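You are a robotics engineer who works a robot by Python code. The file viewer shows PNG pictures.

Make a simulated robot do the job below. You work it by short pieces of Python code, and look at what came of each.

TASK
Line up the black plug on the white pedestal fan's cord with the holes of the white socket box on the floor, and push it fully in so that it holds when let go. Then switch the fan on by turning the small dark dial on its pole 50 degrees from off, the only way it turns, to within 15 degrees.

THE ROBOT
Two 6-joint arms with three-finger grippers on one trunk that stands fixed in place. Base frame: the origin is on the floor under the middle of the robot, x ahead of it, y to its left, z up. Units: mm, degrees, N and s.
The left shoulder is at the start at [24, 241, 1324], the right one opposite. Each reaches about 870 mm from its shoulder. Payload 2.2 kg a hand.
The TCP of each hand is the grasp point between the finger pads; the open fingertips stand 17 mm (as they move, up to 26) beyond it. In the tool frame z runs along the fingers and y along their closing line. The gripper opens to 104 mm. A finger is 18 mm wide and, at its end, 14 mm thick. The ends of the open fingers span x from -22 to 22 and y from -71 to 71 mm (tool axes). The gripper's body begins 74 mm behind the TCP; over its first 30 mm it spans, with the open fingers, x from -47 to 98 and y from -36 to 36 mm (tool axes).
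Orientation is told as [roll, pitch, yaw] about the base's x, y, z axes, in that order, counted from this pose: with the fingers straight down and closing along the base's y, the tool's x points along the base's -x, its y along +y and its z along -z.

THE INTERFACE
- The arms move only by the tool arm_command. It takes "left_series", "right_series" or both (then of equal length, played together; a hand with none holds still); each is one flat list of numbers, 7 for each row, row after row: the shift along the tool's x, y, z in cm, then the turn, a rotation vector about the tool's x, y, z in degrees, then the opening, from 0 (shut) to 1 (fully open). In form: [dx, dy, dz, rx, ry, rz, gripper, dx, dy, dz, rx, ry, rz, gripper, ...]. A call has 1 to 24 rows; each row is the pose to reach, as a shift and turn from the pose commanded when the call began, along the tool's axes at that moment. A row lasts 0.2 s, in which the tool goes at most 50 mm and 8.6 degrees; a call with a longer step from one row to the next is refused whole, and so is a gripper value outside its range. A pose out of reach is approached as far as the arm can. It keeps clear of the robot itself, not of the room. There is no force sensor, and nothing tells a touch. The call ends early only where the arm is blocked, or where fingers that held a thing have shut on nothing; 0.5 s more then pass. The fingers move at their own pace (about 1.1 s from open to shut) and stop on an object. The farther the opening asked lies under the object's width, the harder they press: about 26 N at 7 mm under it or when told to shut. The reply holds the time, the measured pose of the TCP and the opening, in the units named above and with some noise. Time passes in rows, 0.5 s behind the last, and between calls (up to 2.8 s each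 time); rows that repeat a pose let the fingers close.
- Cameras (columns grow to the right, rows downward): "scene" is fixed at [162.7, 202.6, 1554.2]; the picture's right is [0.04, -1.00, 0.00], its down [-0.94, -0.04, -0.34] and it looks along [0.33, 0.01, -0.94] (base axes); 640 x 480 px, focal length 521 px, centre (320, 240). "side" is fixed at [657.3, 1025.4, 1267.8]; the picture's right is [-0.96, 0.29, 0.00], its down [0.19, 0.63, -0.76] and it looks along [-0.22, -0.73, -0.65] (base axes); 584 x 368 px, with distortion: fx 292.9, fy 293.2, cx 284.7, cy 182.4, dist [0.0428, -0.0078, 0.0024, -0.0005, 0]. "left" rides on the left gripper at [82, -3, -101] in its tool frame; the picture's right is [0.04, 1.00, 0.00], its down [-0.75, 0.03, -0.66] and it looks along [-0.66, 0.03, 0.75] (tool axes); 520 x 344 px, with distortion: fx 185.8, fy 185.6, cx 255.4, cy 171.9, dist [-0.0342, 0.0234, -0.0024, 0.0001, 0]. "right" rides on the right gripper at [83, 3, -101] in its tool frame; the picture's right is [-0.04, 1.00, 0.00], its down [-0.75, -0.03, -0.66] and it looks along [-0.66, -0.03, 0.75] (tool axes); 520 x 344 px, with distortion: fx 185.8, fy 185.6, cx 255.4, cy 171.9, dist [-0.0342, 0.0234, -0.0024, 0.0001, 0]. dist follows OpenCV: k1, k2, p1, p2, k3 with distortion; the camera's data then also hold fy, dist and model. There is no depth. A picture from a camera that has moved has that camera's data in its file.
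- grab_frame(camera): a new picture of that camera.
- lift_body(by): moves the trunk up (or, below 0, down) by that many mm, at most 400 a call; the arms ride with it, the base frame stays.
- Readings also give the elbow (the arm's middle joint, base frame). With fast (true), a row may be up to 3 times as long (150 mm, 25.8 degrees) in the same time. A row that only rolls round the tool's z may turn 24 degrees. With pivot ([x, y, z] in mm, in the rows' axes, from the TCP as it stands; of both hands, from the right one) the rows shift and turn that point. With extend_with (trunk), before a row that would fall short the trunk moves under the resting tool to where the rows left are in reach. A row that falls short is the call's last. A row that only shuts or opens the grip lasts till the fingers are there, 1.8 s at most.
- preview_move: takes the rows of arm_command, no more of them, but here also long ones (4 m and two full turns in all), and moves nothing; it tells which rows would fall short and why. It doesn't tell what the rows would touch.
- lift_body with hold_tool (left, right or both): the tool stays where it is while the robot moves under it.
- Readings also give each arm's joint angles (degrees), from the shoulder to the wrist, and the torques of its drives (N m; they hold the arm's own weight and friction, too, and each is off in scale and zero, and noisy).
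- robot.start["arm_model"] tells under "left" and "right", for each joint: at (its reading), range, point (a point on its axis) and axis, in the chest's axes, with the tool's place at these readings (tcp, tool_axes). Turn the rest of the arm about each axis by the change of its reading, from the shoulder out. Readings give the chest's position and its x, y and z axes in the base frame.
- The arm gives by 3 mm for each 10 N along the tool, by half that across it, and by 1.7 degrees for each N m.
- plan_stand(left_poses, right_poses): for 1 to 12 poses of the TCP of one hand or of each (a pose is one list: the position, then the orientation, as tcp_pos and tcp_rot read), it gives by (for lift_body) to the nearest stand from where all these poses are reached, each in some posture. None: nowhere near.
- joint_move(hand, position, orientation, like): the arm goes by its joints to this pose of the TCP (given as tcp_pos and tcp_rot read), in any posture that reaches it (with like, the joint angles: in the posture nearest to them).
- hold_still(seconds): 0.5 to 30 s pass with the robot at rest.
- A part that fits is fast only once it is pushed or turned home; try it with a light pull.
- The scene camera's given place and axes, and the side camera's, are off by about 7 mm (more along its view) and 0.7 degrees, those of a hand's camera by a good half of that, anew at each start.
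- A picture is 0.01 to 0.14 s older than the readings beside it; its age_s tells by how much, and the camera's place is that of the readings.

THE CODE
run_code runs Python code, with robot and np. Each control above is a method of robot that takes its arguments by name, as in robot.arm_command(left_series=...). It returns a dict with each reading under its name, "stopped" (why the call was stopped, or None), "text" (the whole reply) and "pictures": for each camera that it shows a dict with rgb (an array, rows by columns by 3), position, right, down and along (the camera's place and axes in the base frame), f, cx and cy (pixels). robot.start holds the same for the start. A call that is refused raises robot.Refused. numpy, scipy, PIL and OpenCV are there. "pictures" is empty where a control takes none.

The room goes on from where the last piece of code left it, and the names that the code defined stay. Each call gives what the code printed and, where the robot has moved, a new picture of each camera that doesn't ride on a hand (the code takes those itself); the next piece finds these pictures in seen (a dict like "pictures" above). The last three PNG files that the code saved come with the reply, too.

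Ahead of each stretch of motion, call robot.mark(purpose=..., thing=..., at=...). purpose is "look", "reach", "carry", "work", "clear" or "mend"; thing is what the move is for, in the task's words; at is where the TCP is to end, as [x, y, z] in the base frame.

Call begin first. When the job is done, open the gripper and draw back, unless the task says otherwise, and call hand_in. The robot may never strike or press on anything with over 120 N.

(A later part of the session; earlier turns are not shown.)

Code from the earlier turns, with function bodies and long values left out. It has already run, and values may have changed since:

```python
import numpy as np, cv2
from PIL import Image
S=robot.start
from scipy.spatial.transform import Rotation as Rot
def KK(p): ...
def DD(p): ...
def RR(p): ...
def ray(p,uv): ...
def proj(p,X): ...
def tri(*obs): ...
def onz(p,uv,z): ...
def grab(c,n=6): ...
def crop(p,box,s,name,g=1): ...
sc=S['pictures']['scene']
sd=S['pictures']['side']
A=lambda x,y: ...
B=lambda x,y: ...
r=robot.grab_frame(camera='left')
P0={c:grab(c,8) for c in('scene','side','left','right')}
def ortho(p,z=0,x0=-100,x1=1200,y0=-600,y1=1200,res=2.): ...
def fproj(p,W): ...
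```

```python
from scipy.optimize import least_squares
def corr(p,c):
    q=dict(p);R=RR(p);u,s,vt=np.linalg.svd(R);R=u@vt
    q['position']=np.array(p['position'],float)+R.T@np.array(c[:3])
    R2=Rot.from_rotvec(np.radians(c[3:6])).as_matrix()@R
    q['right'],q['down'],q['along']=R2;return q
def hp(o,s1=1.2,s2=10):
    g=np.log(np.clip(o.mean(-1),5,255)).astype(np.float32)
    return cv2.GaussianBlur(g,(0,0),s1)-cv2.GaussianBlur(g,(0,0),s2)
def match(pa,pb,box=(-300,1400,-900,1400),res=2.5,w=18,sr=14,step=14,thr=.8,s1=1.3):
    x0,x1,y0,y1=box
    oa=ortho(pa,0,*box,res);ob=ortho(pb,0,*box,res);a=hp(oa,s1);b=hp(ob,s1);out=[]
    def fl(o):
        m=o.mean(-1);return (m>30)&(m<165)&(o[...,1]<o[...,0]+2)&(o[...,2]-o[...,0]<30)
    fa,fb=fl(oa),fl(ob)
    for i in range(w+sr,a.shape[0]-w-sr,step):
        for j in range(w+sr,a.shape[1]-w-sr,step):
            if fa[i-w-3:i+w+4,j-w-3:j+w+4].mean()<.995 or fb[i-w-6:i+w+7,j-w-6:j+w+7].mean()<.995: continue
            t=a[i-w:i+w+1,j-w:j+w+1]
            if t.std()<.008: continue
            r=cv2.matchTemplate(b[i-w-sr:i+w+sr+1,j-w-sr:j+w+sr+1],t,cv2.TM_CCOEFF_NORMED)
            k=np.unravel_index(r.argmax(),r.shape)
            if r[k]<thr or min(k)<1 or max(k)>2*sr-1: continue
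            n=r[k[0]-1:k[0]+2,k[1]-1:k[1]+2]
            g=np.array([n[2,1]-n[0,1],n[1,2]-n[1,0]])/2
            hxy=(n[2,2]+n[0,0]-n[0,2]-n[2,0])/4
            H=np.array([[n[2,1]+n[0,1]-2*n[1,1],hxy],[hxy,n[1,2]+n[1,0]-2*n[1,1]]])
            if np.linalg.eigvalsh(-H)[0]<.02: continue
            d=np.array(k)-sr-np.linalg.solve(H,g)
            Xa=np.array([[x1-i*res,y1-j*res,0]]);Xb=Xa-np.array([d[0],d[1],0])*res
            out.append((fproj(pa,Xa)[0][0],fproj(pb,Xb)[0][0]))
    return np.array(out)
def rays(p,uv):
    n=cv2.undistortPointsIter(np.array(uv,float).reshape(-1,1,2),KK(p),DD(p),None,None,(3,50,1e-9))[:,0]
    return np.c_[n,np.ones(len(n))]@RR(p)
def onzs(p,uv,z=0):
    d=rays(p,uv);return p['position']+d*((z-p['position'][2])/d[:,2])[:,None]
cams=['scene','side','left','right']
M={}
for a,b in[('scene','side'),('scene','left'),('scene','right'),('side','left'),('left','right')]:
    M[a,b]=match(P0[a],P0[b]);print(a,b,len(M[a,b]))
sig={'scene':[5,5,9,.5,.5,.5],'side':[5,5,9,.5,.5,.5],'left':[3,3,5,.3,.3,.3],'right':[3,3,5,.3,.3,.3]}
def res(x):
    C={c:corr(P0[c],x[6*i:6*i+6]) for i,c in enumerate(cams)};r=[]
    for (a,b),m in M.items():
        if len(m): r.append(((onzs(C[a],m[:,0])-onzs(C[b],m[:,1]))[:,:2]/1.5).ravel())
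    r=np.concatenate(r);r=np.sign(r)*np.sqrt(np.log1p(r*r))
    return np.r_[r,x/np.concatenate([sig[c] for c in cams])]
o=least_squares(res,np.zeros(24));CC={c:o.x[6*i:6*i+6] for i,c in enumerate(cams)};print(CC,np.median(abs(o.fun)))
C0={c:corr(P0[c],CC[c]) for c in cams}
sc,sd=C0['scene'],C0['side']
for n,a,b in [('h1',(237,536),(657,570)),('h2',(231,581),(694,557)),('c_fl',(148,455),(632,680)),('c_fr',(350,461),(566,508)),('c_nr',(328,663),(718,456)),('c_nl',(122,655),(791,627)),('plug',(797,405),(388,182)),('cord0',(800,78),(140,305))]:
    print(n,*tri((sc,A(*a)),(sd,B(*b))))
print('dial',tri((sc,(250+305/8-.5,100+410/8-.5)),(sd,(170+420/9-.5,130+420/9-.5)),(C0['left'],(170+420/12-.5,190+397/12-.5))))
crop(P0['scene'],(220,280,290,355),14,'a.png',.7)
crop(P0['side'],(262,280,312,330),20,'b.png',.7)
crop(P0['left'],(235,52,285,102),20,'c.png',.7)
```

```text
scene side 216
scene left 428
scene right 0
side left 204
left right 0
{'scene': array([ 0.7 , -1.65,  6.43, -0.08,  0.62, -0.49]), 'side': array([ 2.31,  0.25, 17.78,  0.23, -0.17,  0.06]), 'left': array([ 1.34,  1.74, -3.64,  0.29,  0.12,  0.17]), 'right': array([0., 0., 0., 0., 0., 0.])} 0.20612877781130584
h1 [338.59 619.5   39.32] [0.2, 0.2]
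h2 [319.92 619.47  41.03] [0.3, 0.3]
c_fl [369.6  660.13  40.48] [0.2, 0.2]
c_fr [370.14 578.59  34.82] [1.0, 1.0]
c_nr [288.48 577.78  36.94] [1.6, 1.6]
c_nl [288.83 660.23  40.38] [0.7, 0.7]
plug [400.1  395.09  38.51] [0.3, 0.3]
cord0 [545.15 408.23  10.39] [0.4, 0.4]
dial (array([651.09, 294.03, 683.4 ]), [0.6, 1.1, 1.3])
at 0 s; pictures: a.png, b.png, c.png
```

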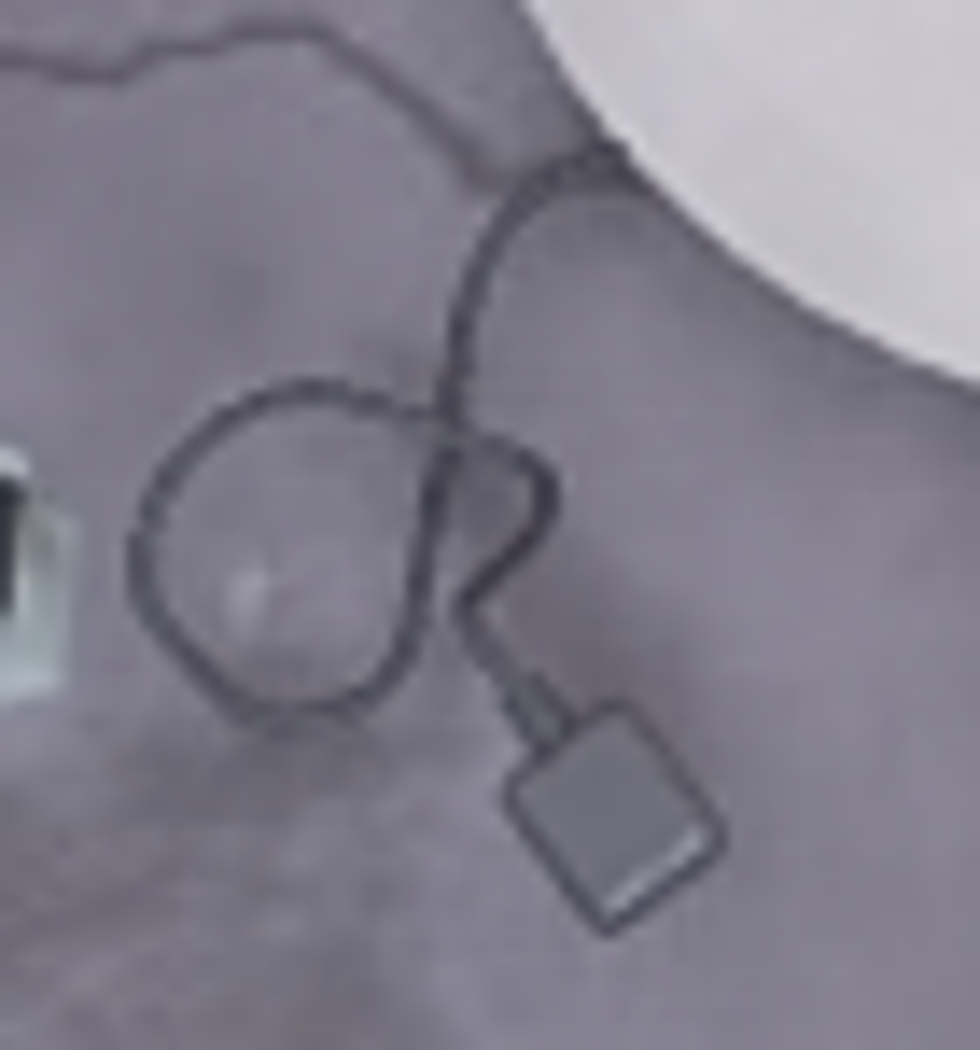

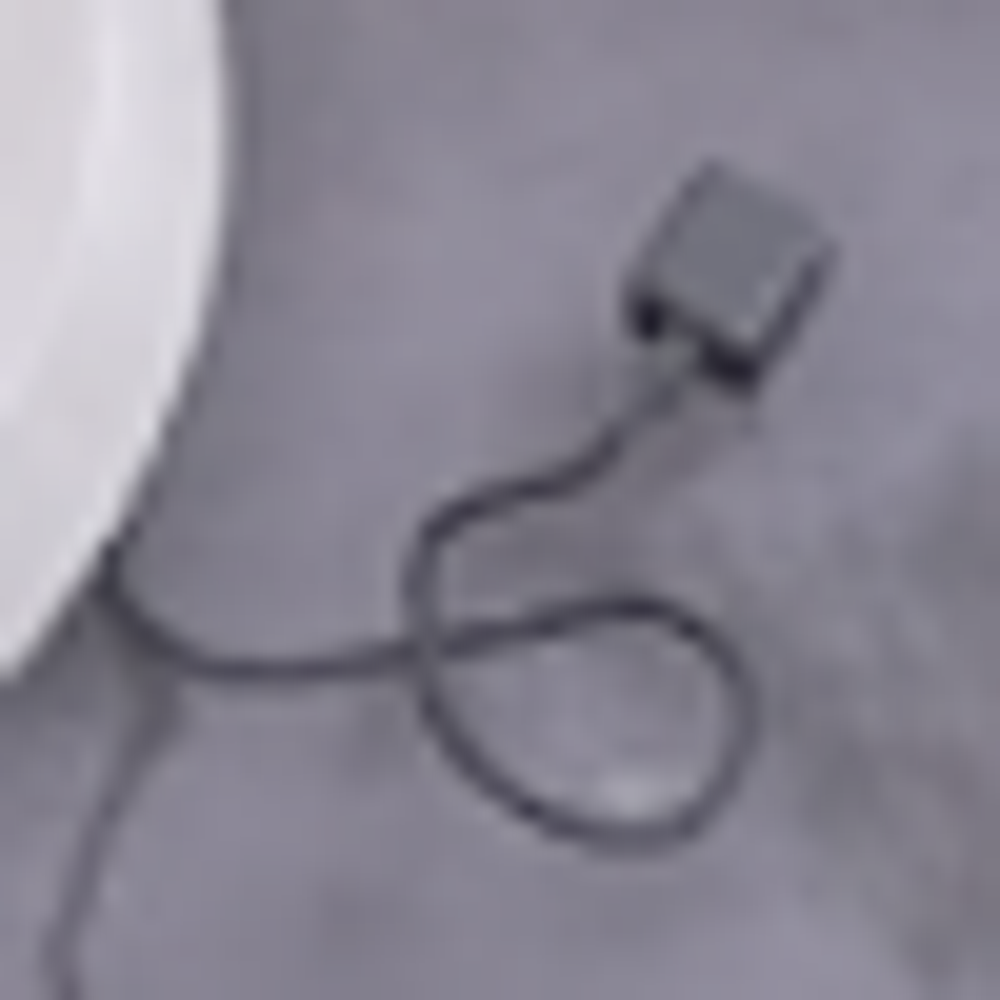

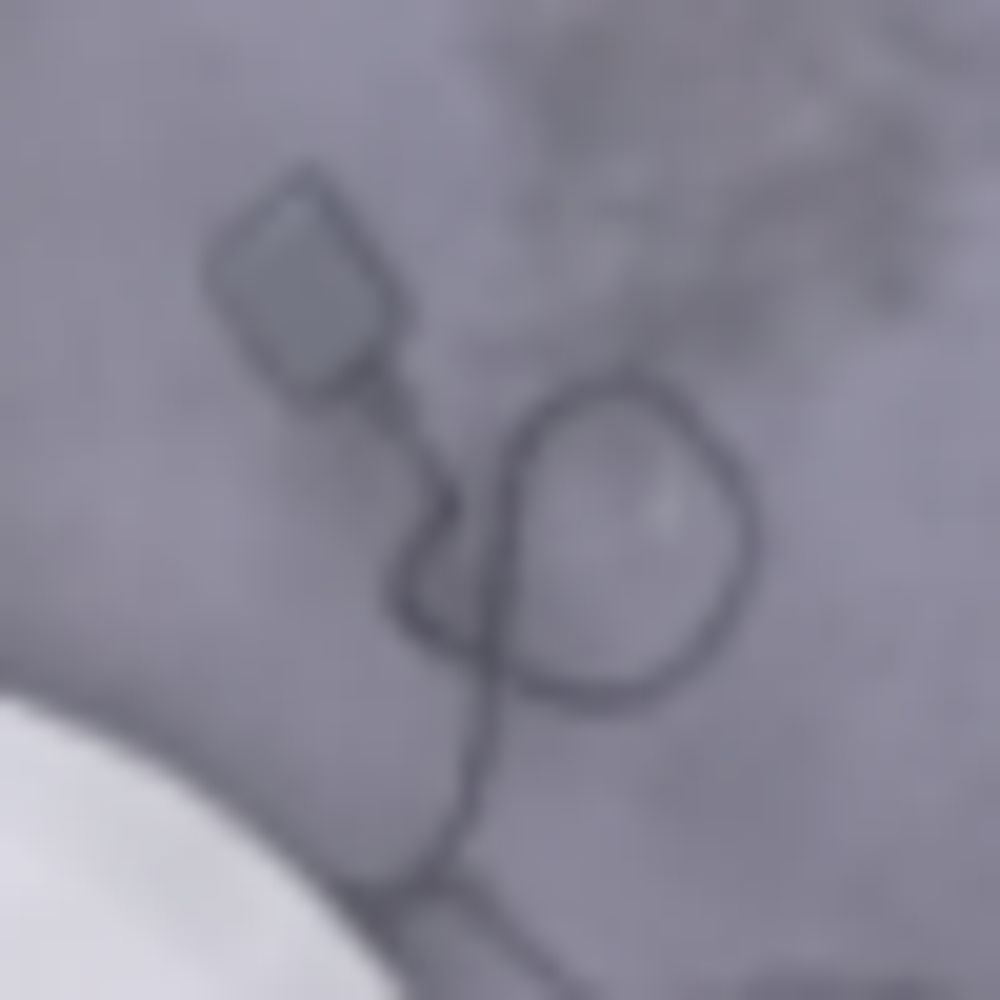

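```python
A2=lambda x,y:(220+x/14-.5,280+y/14-.5)
cs=np.array([onz(sc,A2(*u),39) for u in[(502,785),(622,697),(730,842),(608,940)]]);print(cs,cs.mean(0))
for i in range(4):
    d=cs[(i+1)%4]-cs[i];print(np.linalg.norm(d),np.degrees(np.arctan2(d[1],d[0])))
cord=np.array([onz(sc,A2(*u),5) for u in[(615,155),(540,180),(475,280),(445,430),(415,630),(370,700),(290,718),(230,700),(145,600),(145,510),(215,420),(310,390),(450,425),(545,480),(535,540),(465,600),(560,740)]])
print('cord',np.linalg.norm(np.diff(cord,axis=0),axis=1).sum())
AM=S['arm_model']
R0=np.diag([-1.,1,-1])
def Rof(rpy): return Rot.from_euler('xyz',rpy,degrees=True).as_matrix()@R0
def rpyof(R): return Rot.from_matrix(R@R0).as_euler('xyz',degrees=True)
def fk(h,q,cp,ca):
    m=AM[h];R=np.eye(3);t=np.zeros(3);pts=[]
    for i in range(7):
        p=np.array(m['point'][i]);a=np.array(m['axis'][i]);pts.append(R@p+t)
        if np.linalg.norm(a)<.5: continue
        Ri=Rot.from_rotvec(a/np.linalg.norm(a)*np.radians(q[i]-m['at'][i])).as_matrix()
        t=R@(p-Ri@p)+t;R=R@Ri
    Cm=np.array(ca).T
    return Cm@(R@np.array(m['tcp'])+t)+cp, Cm@R@np.array(m['tool_axes']).T, np.array(pts)@Cm.T+cp
cp0=np.array(S['chest position']);ca0=S['chest axes']
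print(fk('left',S['left_joint angles'],cp0,ca0))
def ik(h,p,R,q0,cp,ca=ca0):
    idx=[0,1,3,4,5,6];rg=np.array(AM[h]['range'])[idx]
    def f(x):
        q=np.zeros(7);q[idx]=x;pp,RRr,_=fk(h,q,cp,ca)
        return np.r_[pp-p,5*np.degrees(Rot.from_matrix(RRr@R.T).as_rotvec())]
    o=least_squares(f,np.clip(np.array(q0,float)[idx],rg[:,0]+.1,rg[:,1]-.1),bounds=(rg[:,0],rg[:,1]))
    q=np.zeros(7);q[idx]=o.x;return q,np.linalg.norm(o.fun)
cpl=cp0-[0,0,516]
for nm,p,yaws in(('plug',[400,395,32],[36]),('sock',[329,619,54],[0,90,45])):
  for yaw in yaws:
    for t in(15,20,25,30,35,40,45,50):
        q,e=ik('left',np.array(p),Rof([0,-t,yaw]),[10,20,0,40,0,-20,0],cpl)
        print(nm,yaw,t,q,round(e,1),robot.plan_stand(left_poses=[p+[0,-t,yaw]])['text'])
print(Rof([0,-30,36]))
```

```text
[[404.51 418.45  39.  ]
 [423.59 395.03  39.  ]
 [394.62 370.49  39.  ]
 [373.74 394.1   39.  ]] [399.12 394.52  39.  ]
30.209764555444234 -50.82184895648548
37.9643368348878 -139.7409181767634
31.51917645286407 131.4999612178026
39.23859217253474 38.349682260451615
cord 385.39492680984984
(array([290.71, 416.22, 869.7 ]), array([[-1.,  0., -0.],
       [ 0.,  1., -0.],
       [ 0., -0., -1.]]), array([[  23.8 ,  170.2 , 1324.35],
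       [  23.8 ,  241.2 , 1324.33],
       [   3.51,  319.45, 1260.61],
       [ -14.99,  502.14, 1102.77],
       [  87.88,  488.87, 1081.79],
       [ 290.78,  416.58, 1081.84],
       [ 290.75,  416.48, 1026.83]]))
plug 36 15 [ 25.77  10.45   0.    10.56   3.69 -22.7   29.39] 8.9 by: None
plug 36 20 [ 24.54   9.63   0.    10.56  -6.7  -17.59  39.5 ] 5.1 by: -500.0
plug 36 25 [ 23.23   8.78   0.    10.56 -24.91 -13.3   57.42] 3.3 by: None
plug 36 30 [ 21.89   7.95   0.    10.56 -54.23 -11.22  86.45] 3.5 by: None
plug 36 35 [ 20.57   7.16   0.    10.56 -85.08 -12.51 116.98] 5.8 by: None
plug 36 40 [  19.3     6.43    0.     10.56 -105.28  -16.21  136.86] 10.0 by: None
plug 36 45 [ 18.11   5.77   0.    10.56  63.18  20.82 -31.94] 15.9 by: None
plug 36 50 [ 17.03   5.19   0.    10.56  56.15  25.63 -25.26] 23.4 by: None
sock 0 15 [ 19.18  31.4    0.    10.56  66.79 -31.08 -64.89] 46.2 by: None
sock 0 20 [ 17.63  31.49   0.    10.56  78.06 -29.14 -74.32] 44.8 by: None
sock 0 25 [ 16.07  31.48   0.    10.56  90.39 -28.03 -84.83] 45.0 by: None
sock 0 30 [ 14.53  31.38   0.    10.56 103.08 -27.88 -95.74] 46.7 by: None
sock 0 35 [  13.06   31.19    0.     10.56  115.31  -28.67 -106.23] 49.9 by: None
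sock 0 40 [  11.67   30.93    0.     10.57  126.38  -30.26 -115.64] 54.5 by: None
sock 0 45 [ 10.39  30.6    0.    10.56 -43.98  32.49  56.33] 60.4 by: None
sock 0 50 [  9.21  30.22   0.    10.56 -35.82  35.13  49.73] 67.4 by: None
sock 90 15 [ 23.53  27.09   0.    10.56  17.94 -31.51  64.74] 41.4 by: None
sock 90 20 [ 23.41  25.77   0.    10.56   7.41 -29.68  74.09] 38.4 by: None
sock 90 25 [ 23.22  24.43   0.    10.56  -4.2  -28.69  84.57] 37.1 by: None
sock 90 30 [ 22.95  23.09   0.    10.56 -16.21 -28.67  95.47] 37.4 by: None
sock 90 35 [ 22.62  21.79   0.    10.56 -27.75 -29.62 105.92] 39.3 by: None
sock 90 40 [ 22.24  20.54   0.    10.56 -38.15 -31.41 115.25] 42.9 by: None
sock 90 45 [ 21.82  19.37   0.    10.56 -47.1  -33.83 123.14] 48.0 by: None
sock 90 50 [ 21.38  18.3    0.    10.56 -54.63 -36.67 129.61] 54.4 by: None
sock 45 15 [ 20.62  28.78   0.    10.56  42.83 -24.73  -0.28] 34.3 by: None
sock 45 20 [ 19.53  27.99   0.    10.56  43.45 -19.09  -0.49] 28.8 by: None
sock 45 25 [ 18.39  27.14   0.    10.56  44.18 -13.21  -0.83] 25.0 by: None
sock 45 30 [17.23 26.22  0.   10.56 45.29 -7.17 -1.57] 23.0 by: None
sock 45 35 [16.09 25.27  0.   10.54 53.89 -1.07 -9.83] 23.0 by: None
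sock 45 40 [14.97 24.31  0.   10.56 42.99  4.98  1.38] 24.8 by: None
sock 45 45 [13.93 23.37  0.   10.56 44.38 10.86  0.26] 28.6 by: None
sock 45 50 [12.98 22.48  0.   10.56 45.   16.51 -0.14] 34.0 by: None
[[-0.7  -0.59  0.4 ]
 [-0.51  0.81  0.29]
 [-0.5   0.   -0.87]]
at 0 s; pictures: scene, side
```

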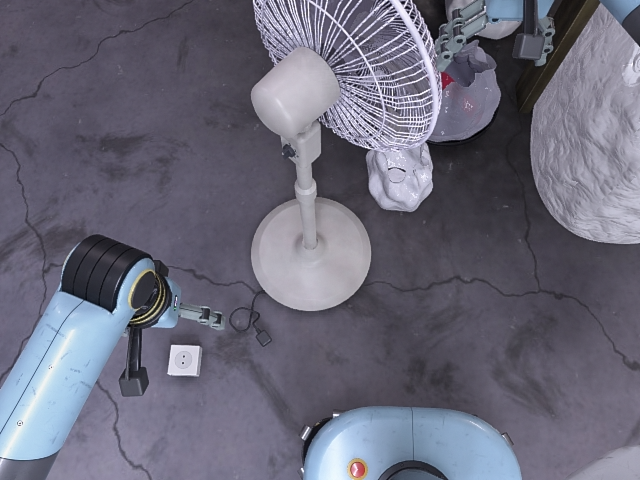

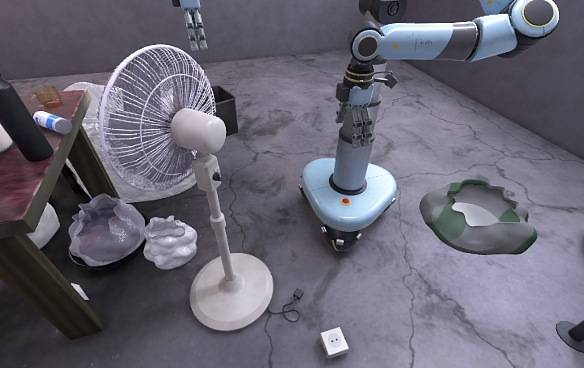

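```python
import time
def ps(*poses,h='left'):
    r=robot.plan_stand(**{h+'_poses':[[float(v) for v in p] for p in poses]});return r.get('by')
t0=time.time()
print(robot.plan_stand(left_poses=[[329,619,200,0,0,0]]))
for nm,xy,yaw in(('plug',[400,395],38),('sock',[329,619],50)):
    for t in(0,15,30):
        print(nm,t,[(z,ps(xy+[z,0,-t,yaw])) for z in(30,50,70,90,110,150,200,300,400)])
print(time.time()-t0)
```

```text
{'stopped': None, 'text': 'by: -500.0', 'by': -500.0, 'pictures': {}}
plug 0 [(30, None), (50, None), (70, -500.0), (90, -500.0), (110, -500.0), (150, -500.0), (200, -500.0), (300, -400.0), (400, -400.0)]
plug 15 [(30, None), (50, -500.0), (70, -500.0), (90, -500.0), (110, -500.0), (150, -500.0), (200, -500.0), (300, -400.0), (400, -300.0)]
plug 30 [(30, None), (50, -500.0), (70, -500.0), (90, -500.0), (110, -500.0), (150, -500.0), (200, -500.0), (300, -400.0), (400, -300.0)]
sock 0 [(30, None), (50, None), (70, None), (90, None), (110, None), (150, -500.0), (200, -500.0), (300, -500.0), (400, -400.0)]
sock 15 [(30, None), (50, None), (70, None), (90, None), (110, -500.0), (150, -500.0), (200, -500.0), (300, -500.0), (400, -400.0)]
sock 30 [(30, None), (50, None), (70, None), (90, None), (110, -500.0), (150, -500.0), (200, -500.0), (300, -500.0), (400, -400.0)]
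8.048269033432007
at 0 s; pictures: scene, side
```

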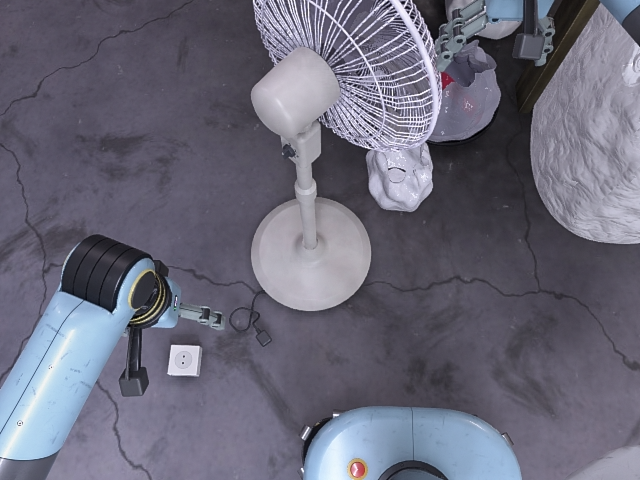

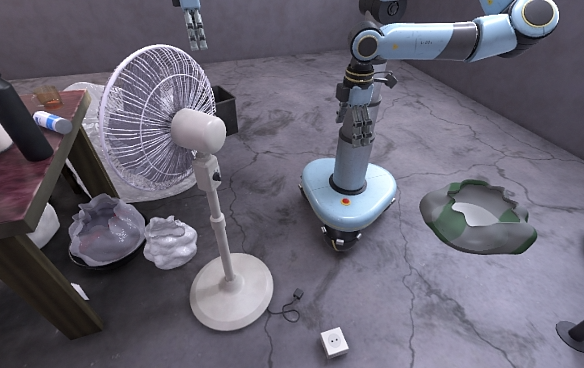

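```python
def zmin(x,y,rpy,lim=-500,lo=-100,hi=800):
    for i in range(9):
        m=(lo+hi)/2;b=ps([x,y,m]+list(rpy))
        if b is not None and b>=lim-1: hi=m
        else: lo=m
    return hi
for lim in(-520,-400):
    pts=[]
    for x,y in[(400,240),(550,240),(300,500),(100,600),(-150,600),(330,620),(0,750),(-300,500)]:
        z=zmin(x,y,[0,0,np.degrees(np.arctan2(y-240,x))*.5],lim);pts.append([x,y,z+212])
    pts=np.array(pts);print(pts)
    o=least_squares(lambda s:np.linalg.norm(pts-[s[0],241,s[1]],axis=1)-s[2],[24,820,660]);print(lim,o.x,o.fun)
```

```text
[[ 400.    240.    245.59]
 [ 550.    240.    342.27]
 [ 300.    500.    266.69]
 [ 100.    600.    300.09]
 [-150.    600.    384.46]
 [ 330.    620.    352.82]
 [   0.    750.    470.59]
 [-300.    500.    440.71]]
-520 [134.96 818.26 631.25] [-0.22  0.28  0.07  0.11 -0.16 -0.12 -0.24  0.28]
[[ 400.    240.    475.87]
 [ 550.    240.    600.67]
 [ 300.    500.    495.2 ]
 [ 100.    600.    470.59]
 [-150.    600.    502.23]
 [ 330.    620.    532.12]
 [   0.    750.    562.  ]
 [-300.    500.    530.36]]
-400 [  35.99 1175.49  785.71] [  2.95 -14.59 -11.38   7.93  -0.37  16.8   12.26 -13.59]
at 0 s; pictures: scene, side
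```

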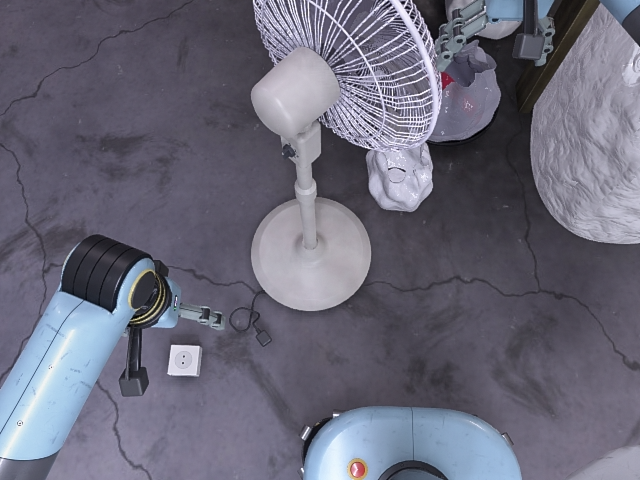

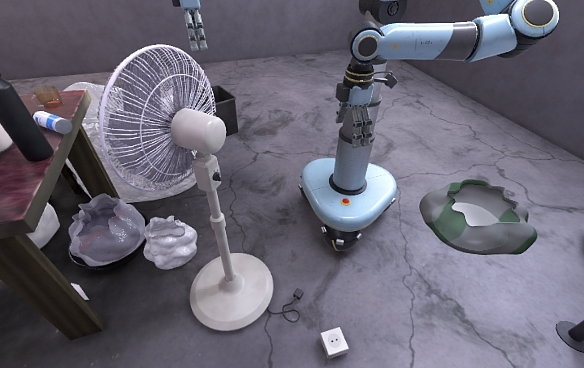

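```python
ringobs=[(sd,np.array([(385,110),(310,137),(262,205),(243,290),(255,380),(300,437),(360,455),(460,135),(505,210)])/2.4-.5),(sc,np.array([(797,5),(845,90),(870,170),(870,230),(850,280),(810,297)])/2-.5)]
def ring(x,n=720):
    t=np.linspace(0,2*np.pi,n);u=np.array([np.cos(x[4]),np.sin(x[4]),0])
    return x[:3]+x[3]*(np.outer(np.cos(t),u)+np.outer(np.sin(t),[0,0,1]))
def rr(x):
    return np.concatenate([np.linalg.norm(fproj(p,ring(x))[0][None]-uv[:,None],axis=2).min(1) for p,uv in ringobs])
o=least_squares(rr,[760,160,830,220,.7],x_scale=[10,10,10,10,.05]);print(o.x,np.degrees(o.x[4]),o.fun);RING=ring(o.x)
def state(n=1):
    rs=[robot.grab_frame(camera='left') for i in range(n)]
    return rs
print(state()[0].keys())
LAST=S
def cur(h,r=None):
    r=r or LAST
    return np.array(r[h+'_tcp_pos'],float),Rof(r[h+'_tcp_rot'])
def rows_from(p0,Ra,poses):
    out=[]
    for p,R,g in poses:
        out+=list(Ra.T@(np.array(p)-p0)/10)+list(np.degrees(Rot.from_matrix(Ra.T@R).as_rotvec()))+[g]
    return [float(v) for v in out]
def ease(n):
    t=np.arange(1,n+1)/n;return .5*t+.5*(3*t*t-2*t**3)
def line(p0,Ra,p1,Rb,g0,g1,n,via=None):
    rv=Rot.from_matrix(Ra.T@Rb).as_rotvec();p1=np.array(p1,float);out=[]
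    for s in ease(n):
        p=p0+(p1-p0)*s if via is None else (1-s)**2*p0+2*s*(1-s)*np.array(via)+s*s*p1
        out.append((p,Ra@Rot.from_rotvec(rv*s).as_matrix(),g0+(g1-g0)*s))
    return out
pl,Rl=cur('left');pr,Rr=cur('right')
Lp=line(pl,Rl,[362,364,690],Rof([0,-15,39]),1,.62,14)
Rp=line(pr,Rr,[310,-380,960],Rof([0,0,0]),1,1,14,via=[470,-170,1050])
for p,R,g in [(pr,Rr,1)]+Rp[:5]:
    print(p,min(np.linalg.norm(RING-(p+[dx,dy,-17]),axis=1).min() for dx in(-22,22) for dy in(-71,71)))
Ls=rows_from(pl,Rl,Lp);Rs=rows_from(pr,Rr,Rp)
print(robot.preview_move(left_series=Ls,right_series=Rs)['text'])
```

```text
[754.1  198.9  832.09 200.49   0.84] 47.8655494187863 [0.88 0.18 0.82 1.13 0.85 0.8  0.18 1.25 1.82 1.54 0.86 0.31 1.58 0.39
 0.31]
dict_keys(['stopped', 'text', 'taken', 'pictures'])
[ 628.3    4.6 1010.5] 28.15434695493708
[ 614.68  -10.48 1013.66] 44.81017054926174
[ 596.9   -30.36 1017.06] 67.18136793770181
[ 575.64  -54.41 1020.05] 94.52215206259233
[ 551.59  -81.97 1022.03] 126.04172830323887
[ 525.43 -112.38 1022.5 ] 160.89854016189395
right hand would fall short: row 1, 2, 3, 4, 5, 6, 7, 8, 9, 10, 11, 12, 13, 14 (row 1: joint 2, 3 at its end (1 is at the shoulder); short by 20.0 mm and 0.0 degrees; another posture of the arm reaches the last pose; with extend_with the robot looks for a place from which the rows are in reach)
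at 0 s; pictures: scene, side
```

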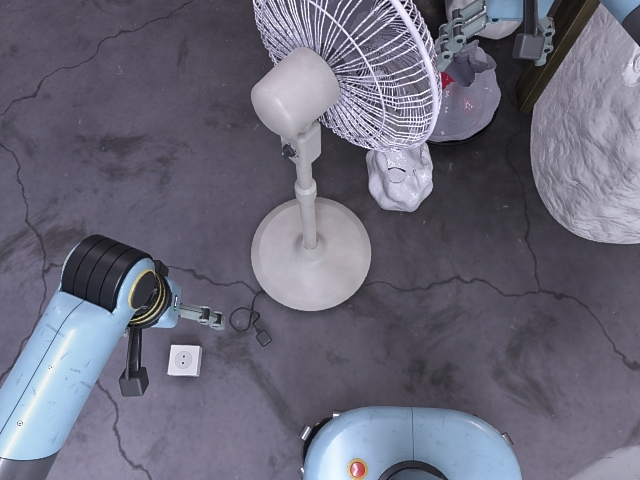

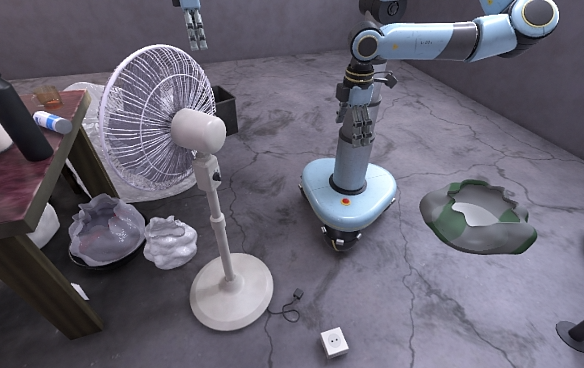

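```python
q0=np.array(S['right_joint angles'])
for tgt in([310,-400,940],[330,-420,1000],[300,-417,870]):
    q1,e=ik('right',np.array(tgt),Rof([0,0,0]),[0,40,0,100,-40,-90,0],cp0)
    print(tgt,q1,e)
    for s in(0,.03,.06,.1,.2,.3,.4,.5,.6,.8,1):
        p,R,pts=fk('right',q0+(q1-q0)*s,cp0,ca0)
        print('  ',s,p,rpyof(R),round(min(np.linalg.norm(RING-(p+R@[dx,dy,17]),axis=1).min() for dx in(-22,22) for dy in(-71,71))))
# sack top and table edge
rt=C0['right']
print('table corner',tri((sd,(212/2.4,217/2.4)),(rt,(268/2,441/2))))
print('sack shine',tri((sc,(1268/2,140/2)),(rt,(274/2,338/2)),(C0['left'],(110/2,452/2))))
```

```text
[310, -400, 940] [ -9.72  53.77   0.   122.83  53.42 -99.2   26.3 ] 2.6721039059245304e-13
   0 [ 629.07    2.97 1010.44] [-0.07  0.14 -0.01] 29
   0.03 [636.39 -13.15 999.49] [ 2.11  0.58 -2.81] 37
   0.06 [642.65 -30.73 988.33] [ 4.08  1.01 -5.56] 48
   0.1 [649.13 -56.21 973.29] [ 6.37  1.52 -9.1 ] 60
   0.2 [ 654.61 -127.75  936.75] [ 10.59   2.3  -17.23] 119
   0.3 [ 643.68 -204.88  905.75] [ 12.91   2.01 -23.92] 188
   0.4 [ 617.45 -279.92  884.69] [ 13.69   0.58 -28.62] 258
   0.5 [ 579.36 -345.3   875.97] [ 13.19  -1.71 -30.82] 324
   0.6 [ 533.67 -394.79  879.1 ] [ 11.53  -4.23 -30.12] 379
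   0.8 [ 431.04 -433.22  907.28] [  5.52  -6.52 -19.74] 450
   1 [ 310. -400.  940.] [ 0.  0. -0.] 482
[330, -420, 1000] [ -3.65  63.95   0.   122.4   65.27 -99.63  29.22] 2.365214284800465e-13
   0 [ 629.07    2.97 1010.44] [-0.07  0.14 -0.01] 29
   0.03 [ 638.06  -15.52 1001.14] [ 2.37  0.55 -3.24] 41
   0.06 [645.96 -35.61 991.72] [ 4.58  0.96 -6.38] 52
   0.1 [654.53 -64.62 979.15] [  7.19   1.44 -10.42] 71
   0.2 [ 664.56 -145.54  949.68] [ 12.15   2.06 -19.59] 142
   0.3 [ 656.96 -231.86  927.21] [ 15.18   1.45 -27.02] 222
   0.4 [ 632.98 -314.41  916.1 ] [ 16.6   -0.47 -32.14] 300
   0.5 [ 596.53 -384.28  918.05] [ 16.58  -3.35 -34.4 ] 368
   0.6 [ 552.41 -434.43  931.32] [ 15.1   -6.44 -33.39] 421
   0.8 [ 452.76 -464.13  971.64] [  7.99  -8.98 -21.36] 479
   1 [ 330. -420. 1000.] [ 0.  0. -0.] 497
[300, -417, 870] [-14.51  47.71   0.   114.83  45.51 -91.77  18.11] 9.122445964514988e-13
   0 [ 629.07    2.97 1010.44] [-0.07  0.14 -0.01] 29
   0.03 [634.79 -11.85 996.79] [ 1.93  0.64 -2.35] 34
   0.06 [639.46 -28.02 982.88] [ 3.71  1.12 -4.66] 45
   0.1 [643.86 -51.45 964.08] [ 5.78  1.69 -7.68] 52
   0.2 [ 644.57 -117.53  917.68] [  9.44   2.61 -14.69] 102
   0.3 [ 629.69 -189.8   876.11] [ 11.22   2.56 -20.58] 167
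   0.4 [ 600.33 -261.94  844.02] [ 11.47   1.47 -24.83] 237
   0.5 [ 559.77 -327.52  824.48] [ 10.53  -0.4  -26.93] 306
   0.6 [ 512.29 -380.8   818.08] [  8.66  -2.54 -26.5 ] 369
   0.8 [ 409.96 -435.27  835.49] [  3.38  -4.68 -17.63] 455
   1 [ 300. -417.  870.] [0. 0. 0.] 496
table corner (array([1130.87, -485.12,  689.41]), [9.2, 9.2])
sack shine (array([1035.9 , -528.81,  478.85]), [16.3, 16.9, 2.9])
at 0 s; pictures: none, as the robot has not moved
```

```python
q1,e=ik('right',np.array([390,-430,980]),Rof([0,0,0]),[0,40,0,100,40,-90,0],cp0);print(q1,e)
robot.mark(purpose='clear',thing='right hand away from the fan, so that the trunk can sink',at=[390,-430,980])
LAST=robot.joint_move(hand='right',position=[390,-430,980],orientation=[0,0,0],like=[float(v) for v in q1]);print(LAST['text'])
```

```text
[  10.32   44.79    0.    109.13   48.81 -112.57   14.47] 1.920027486328867e-12
time: 3.2
left_tcp_pos: [291.6, 417.1, 868.4]
left_tcp_rot: [0.0, -0.1, 0.0]
left_grip_width: 103.9
left_joint angles: [-16.8, 49.5, 0.0, 116.1, 46.5, -89.9, 19.6]
left_joint torques: [4.38, 11.51, -0.68, 5.5, -0.07, -0.08, 0.07]
left_elbow: [-13.4, 499.4, 1105.0]
right_tcp_pos: [391.0, -429.7, 981.3]
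right_tcp_rot: [-0.3, -0.3, -0.1]
right_grip_width: 103.8
right_joint angles: [10.0, 44.9, 0.0, 109.6, 48.6, -112.4, 14.8]
right_joint torques: [7.7, 12.77, 0.23, 4.34, 0.13, -0.03, -0.03]
right_elbow: [97.3, -483.8, 1087.7]
trunk travel left (down, up): [-516.0, 226.0]
chest position: [4.1, 0.1, 1324.8]
chest axes: [[0.9999, 0.0, -0.0162], [0.0, 1.0, -0.0001], [0.0162, 0.0001, 0.9999]]
at 3 s; pictures: scene, side
```

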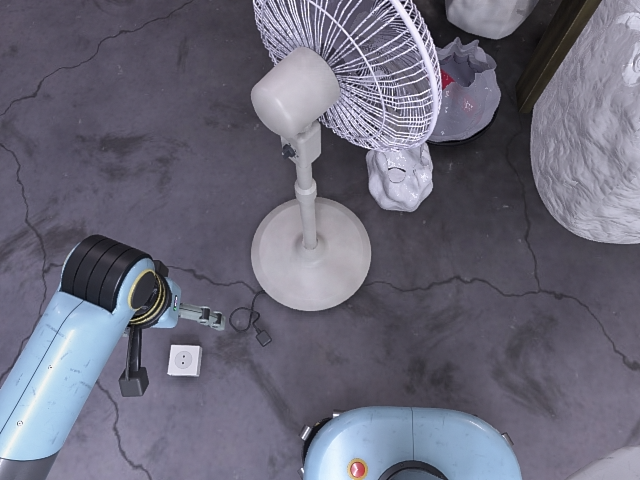

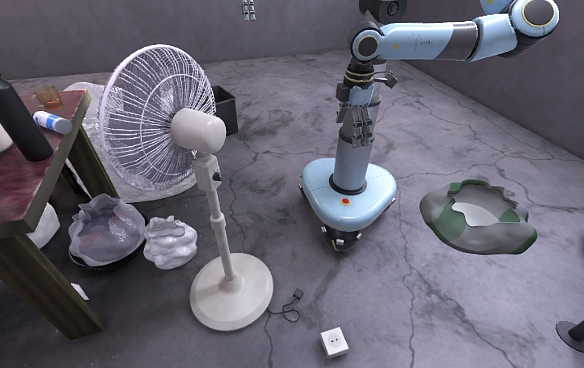

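```python
VIEWS=[(P0['left'],S)]
RV=[grab('right',6)]
robot.mark(purpose='reach',thing='black plug',at=[292,417,352])
LAST=robot.lift_body(by=-400);print(LAST['text'])
VIEWS.append((grab('left',8),LAST));RV.append(grab('right',6))
crop(VIEWS[-1][0],(0,0,520,344),2.5,'a.png',.8)
crop(RV[-1],(0,0,520,344),2,'b.png',.8)
```

```text
time: 8.6
left_tcp_pos: [292.2, 415.4, 470.1]
left_tcp_rot: [0.1, 0.0, 0.1]
left_grip_width: 103.9
left_joint angles: [-26.0, 78.5, 0.0, 126.7, 52.9, -62.0, 41.7]
left_joint torques: [3.69, 9.6, -0.63, 3.0, -0.11, -0.1, 0.0]
left_elbow: [72.5, 579.0, 849.0]
right_tcp_pos: [389.7, -430.3, 580.8]
right_tcp_rot: [-0.2, -0.1, -0.4]
right_grip_width: 103.8
right_joint angles: [3.6, 75.3, 0.0, 123.3, 69.7, -85.8, 32.5]
right_joint torques: [4.91, 17.16, 0.45, 2.44, 0.21, 0.16, 0.0]
right_elbow: [106.2, -573.4, 826.0]
trunk travel left (down, up): [-116.0, 626.0]
chest position: [80.9, -0.8, 924.9]
chest axes: [[0.9506, 0.0, -0.3104], [0.0, 1.0, -0.0001], [0.3104, 0.0001, 0.9506]]
at 9 s; pictures: scene, side, a.png, b.png
```

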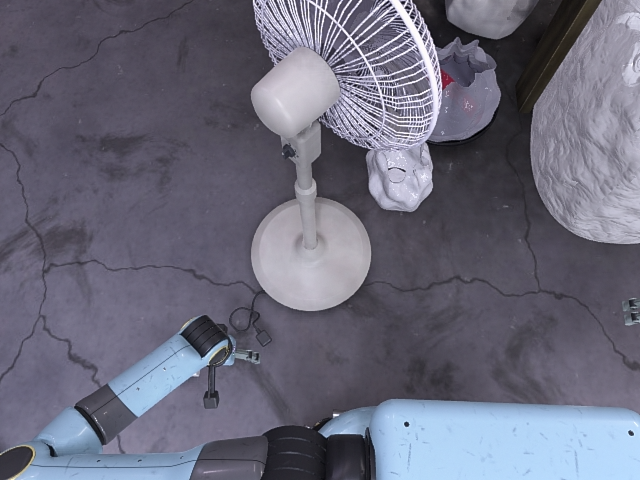

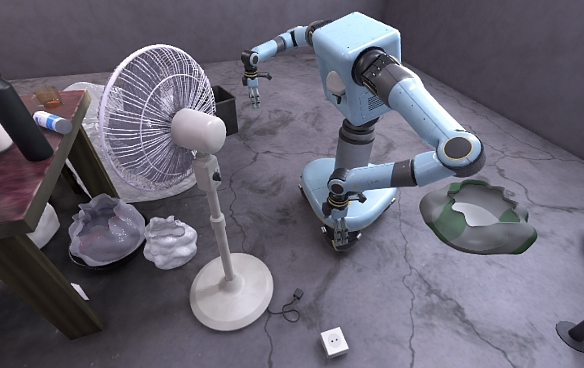

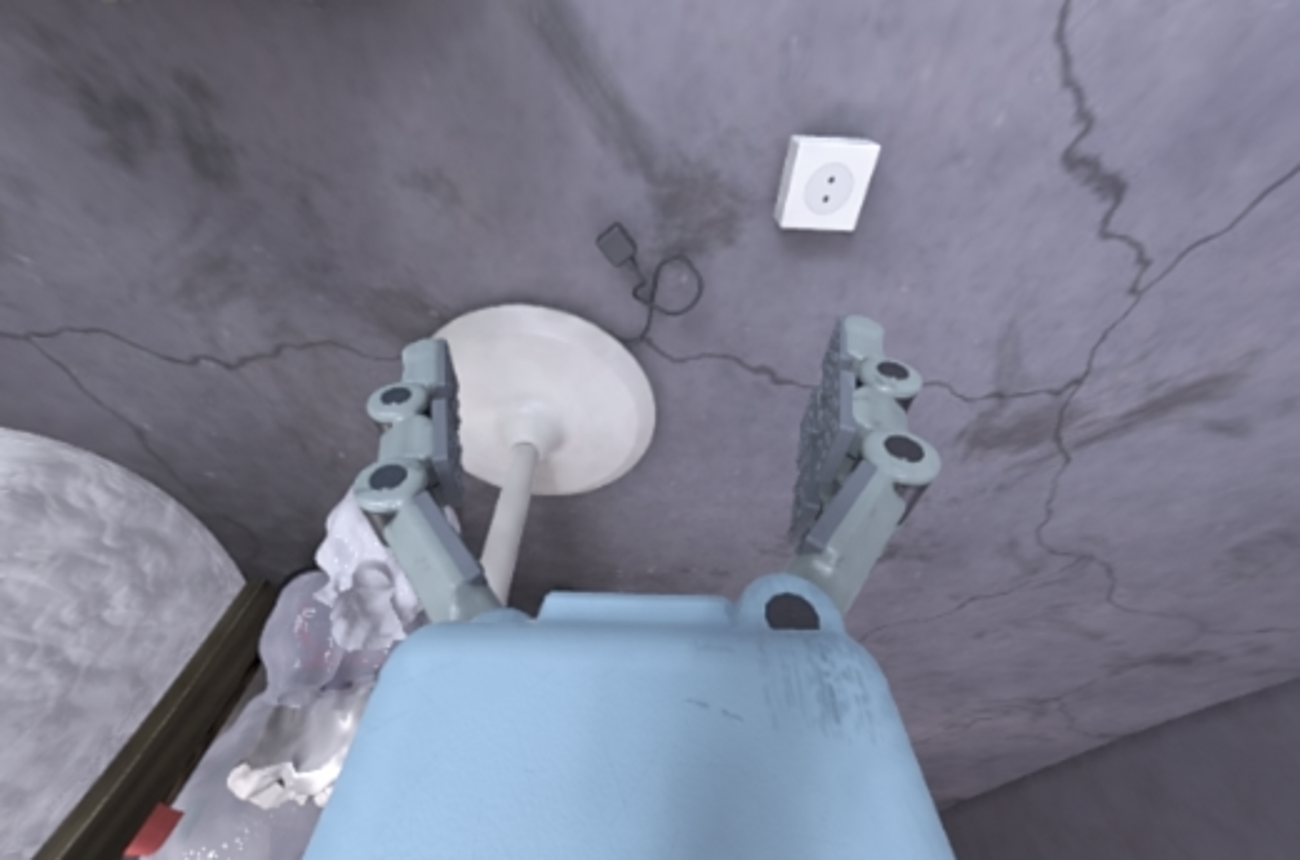

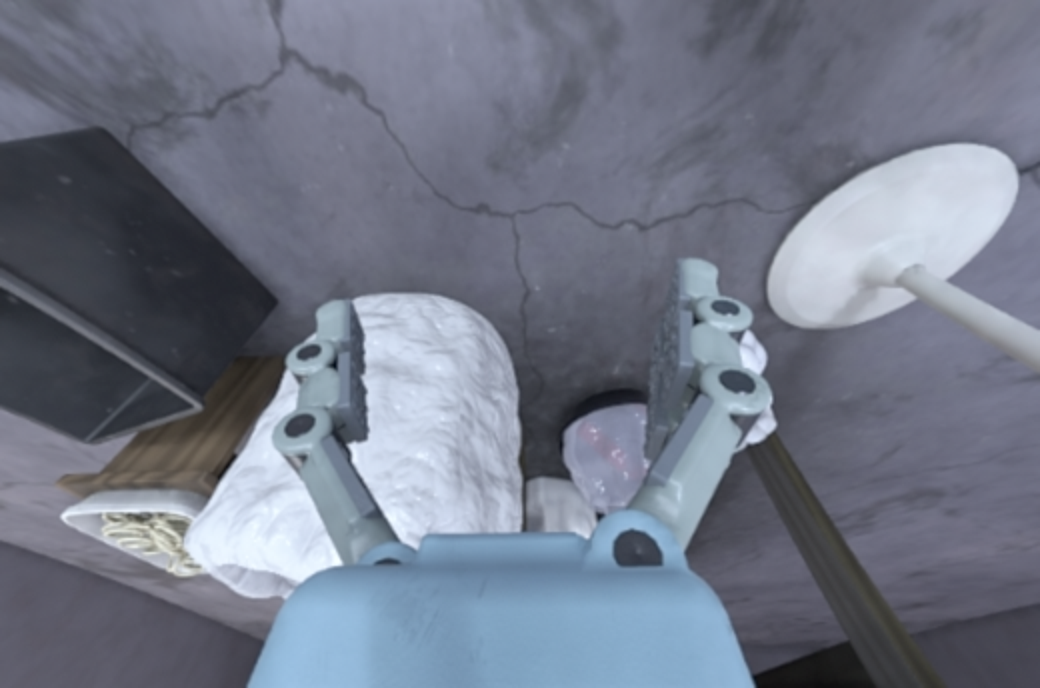

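```python
P1={c:grab(c,8) for c in('scene','side')}
LAST=robot.lift_body(by=-116);print(LAST['text'])
VIEWS.append((grab('left',8),LAST));RV.append(grab('right',6))
crop(VIEWS[-1][0],(0,0,520,344),2.5,'a.png',.8)
crop(VIEWS[-1][0],(215,80,295,150),12,'b.png',.7)
cpl=np.array(LAST['chest position']);cal=LAST['chest axes']
print(fk('left',LAST['left_joint angles'],cpl,cal))
for nm,p,yaws in(('plug',[400,395,45],[39]),('sock',[329,619,68],[0,90,-90])):
  for yaw in yaws:
    for t in(0,10,15,20,25,30):
        q,e=ik('left',np.array(p),Rof([0,-t,yaw]),[30,20,0,50,0,-40,0],cpl,cal)
        pts=fk('left',q,cpl,cal)[2]
        print(nm,yaw,t,q,round(e,1),round(np.linalg.norm(pts[5]-pts[1])))
```

```text
time: 10.6
left_tcp_pos: [256.2, 416.4, 326.3]
left_tcp_rot: [0.0, 8.6, 0.0]
left_grip_width: 103.9
left_joint angles: [-32.5, 90.1, 0.0, 127.5, 52.1, -51.1, 51.4]
left_joint torques: [2.72, 7.14, -0.88, 3.06, 0.16, -0.17, 0.08]
left_elbow: [154.0, 582.5, 773.1]
right_tcp_pos: [376.9, -428.8, 427.6]
right_tcp_rot: [-0.2, 7.6, -0.1]
right_grip_width: 103.8
right_joint angles: [-2.8, 89.0, 0.0, 124.9, 75.2, -71.6, 37.2]
right_joint torques: [5.66, 14.83, -0.08, 2.11, 0.1, -0.16, 0.02]
right_elbow: [162.4, -584.4, 781.3]
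trunk travel left (down, up): [0.0, 742.0]
chest position: [122.7, 0.1, 809.0]
chest axes: [[0.8813, 0.0001, -0.4726], [0.0, 1.0, 0.0001], [0.4726, -0.0001, 0.8813]]
the left hand was carried 36.0 mm aside
the right hand was carried 15.0 mm aside
(array([255.77, 415.18, 328.71]), array([[-0.99, -0.  , -0.15],
       [-0.  ,  1.  , -0.  ],
       [ 0.15, -0.  , -0.99]]), array([[140.03, 170.  , 800.07],
       [140.02, 241.  , 800.08],
       [140.19, 343.94, 800.13],
       [155.5 , 584.16, 773.91],
       [203.87, 546.64, 687.61],
       [287.37, 415.56, 538.48],
       [279.16, 415.47, 484.08]]))
plug 39 0 [ 28.31  15.8    0.    51.3   19.91 -53.15  26.71] 0.0 621
plug 39 10 [ 22.72  14.06   0.    57.76  10.54 -44.96  34.3 ] 0.0 607
plug 39 15 [ 20.62  12.99   0.    59.43   4.5  -40.44  38.88] 0.0 603
plug 39 20 [ 18.94  11.84   0.    60.16  -2.83 -35.78  44.56] 0.0 602
plug 39 25 [ 17.68  10.63   0.    60.   -12.02 -31.16  52.  ] 0.0 602
plug 39 30 [ 16.87   9.41   0.    58.93 -24.   -26.88  62.25] 0.0 605
sock 0 0 [ 41.91  34.37   0.    10.56  55.16 -41.33 -56.18] 6.6 663
sock 0 10 [ 38.2   34.88   0.    10.56  75.22 -36.25 -71.9 ] 0.4 663
sock 0 15 [ 34.18  35.06   0.    14.1   85.43 -34.71 -78.18] 0.0 662
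sock 0 20 [ 34.32  34.85   0.    10.56  99.12 -34.15 -91.52] 0.7 663
sock 0 25 [  32.47   34.63    0.     10.56  111.14  -34.51 -101.5 ] 3.4 663
sock 0 30 [  30.74   34.28    0.     10.57  122.34  -35.73 -110.77] 7.7 663
sock 90 0 [ 41.91  34.36   0.    10.56  55.15 -41.33  33.82] 6.6 663
sock 90 10 [ 30.66  32.71   0.    30.71  37.24 -39.6   58.19] 0.0 653
sock 90 15 [ 27.85  31.54   0.    35.97  27.02 -38.83  68.52] 0.0 647
sock 90 20 [ 26.33  30.11   0.    38.97  16.42 -38.36  77.93] 0.0 642
sock 90 25 [ 25.67  28.48   0.    40.34   5.62 -38.2   86.78] 0.0 640
sock 90 30 [ 25.74  26.72   0.    40.28  -5.31 -38.29  95.28] 0.0 641
sock -90 0 [  41.92   34.37    0.     10.56   55.15  -41.33 -146.18] 6.6 663
sock -90 10 [  41.45   36.39    0.     10.56   63.66  -49.42 -152.56] 27.3 663
sock -90 15 [  41.19   37.22    0.     10.56   66.9   -53.27 -154.71] 38.8 663
sock -90 20 [  40.9    37.94    0.     10.56   69.71  -56.99 -156.4 ] 50.9 663
sock -90 25 [  40.61   38.58    0.     10.56   72.19  -60.57 -157.74] 63.5 663
sock -90 30 [  40.3    39.13    0.     10.56   74.42  -64.05 -158.8 ] 76.6 663
at 11 s; pictures: scene, side, a.png, b.png
```

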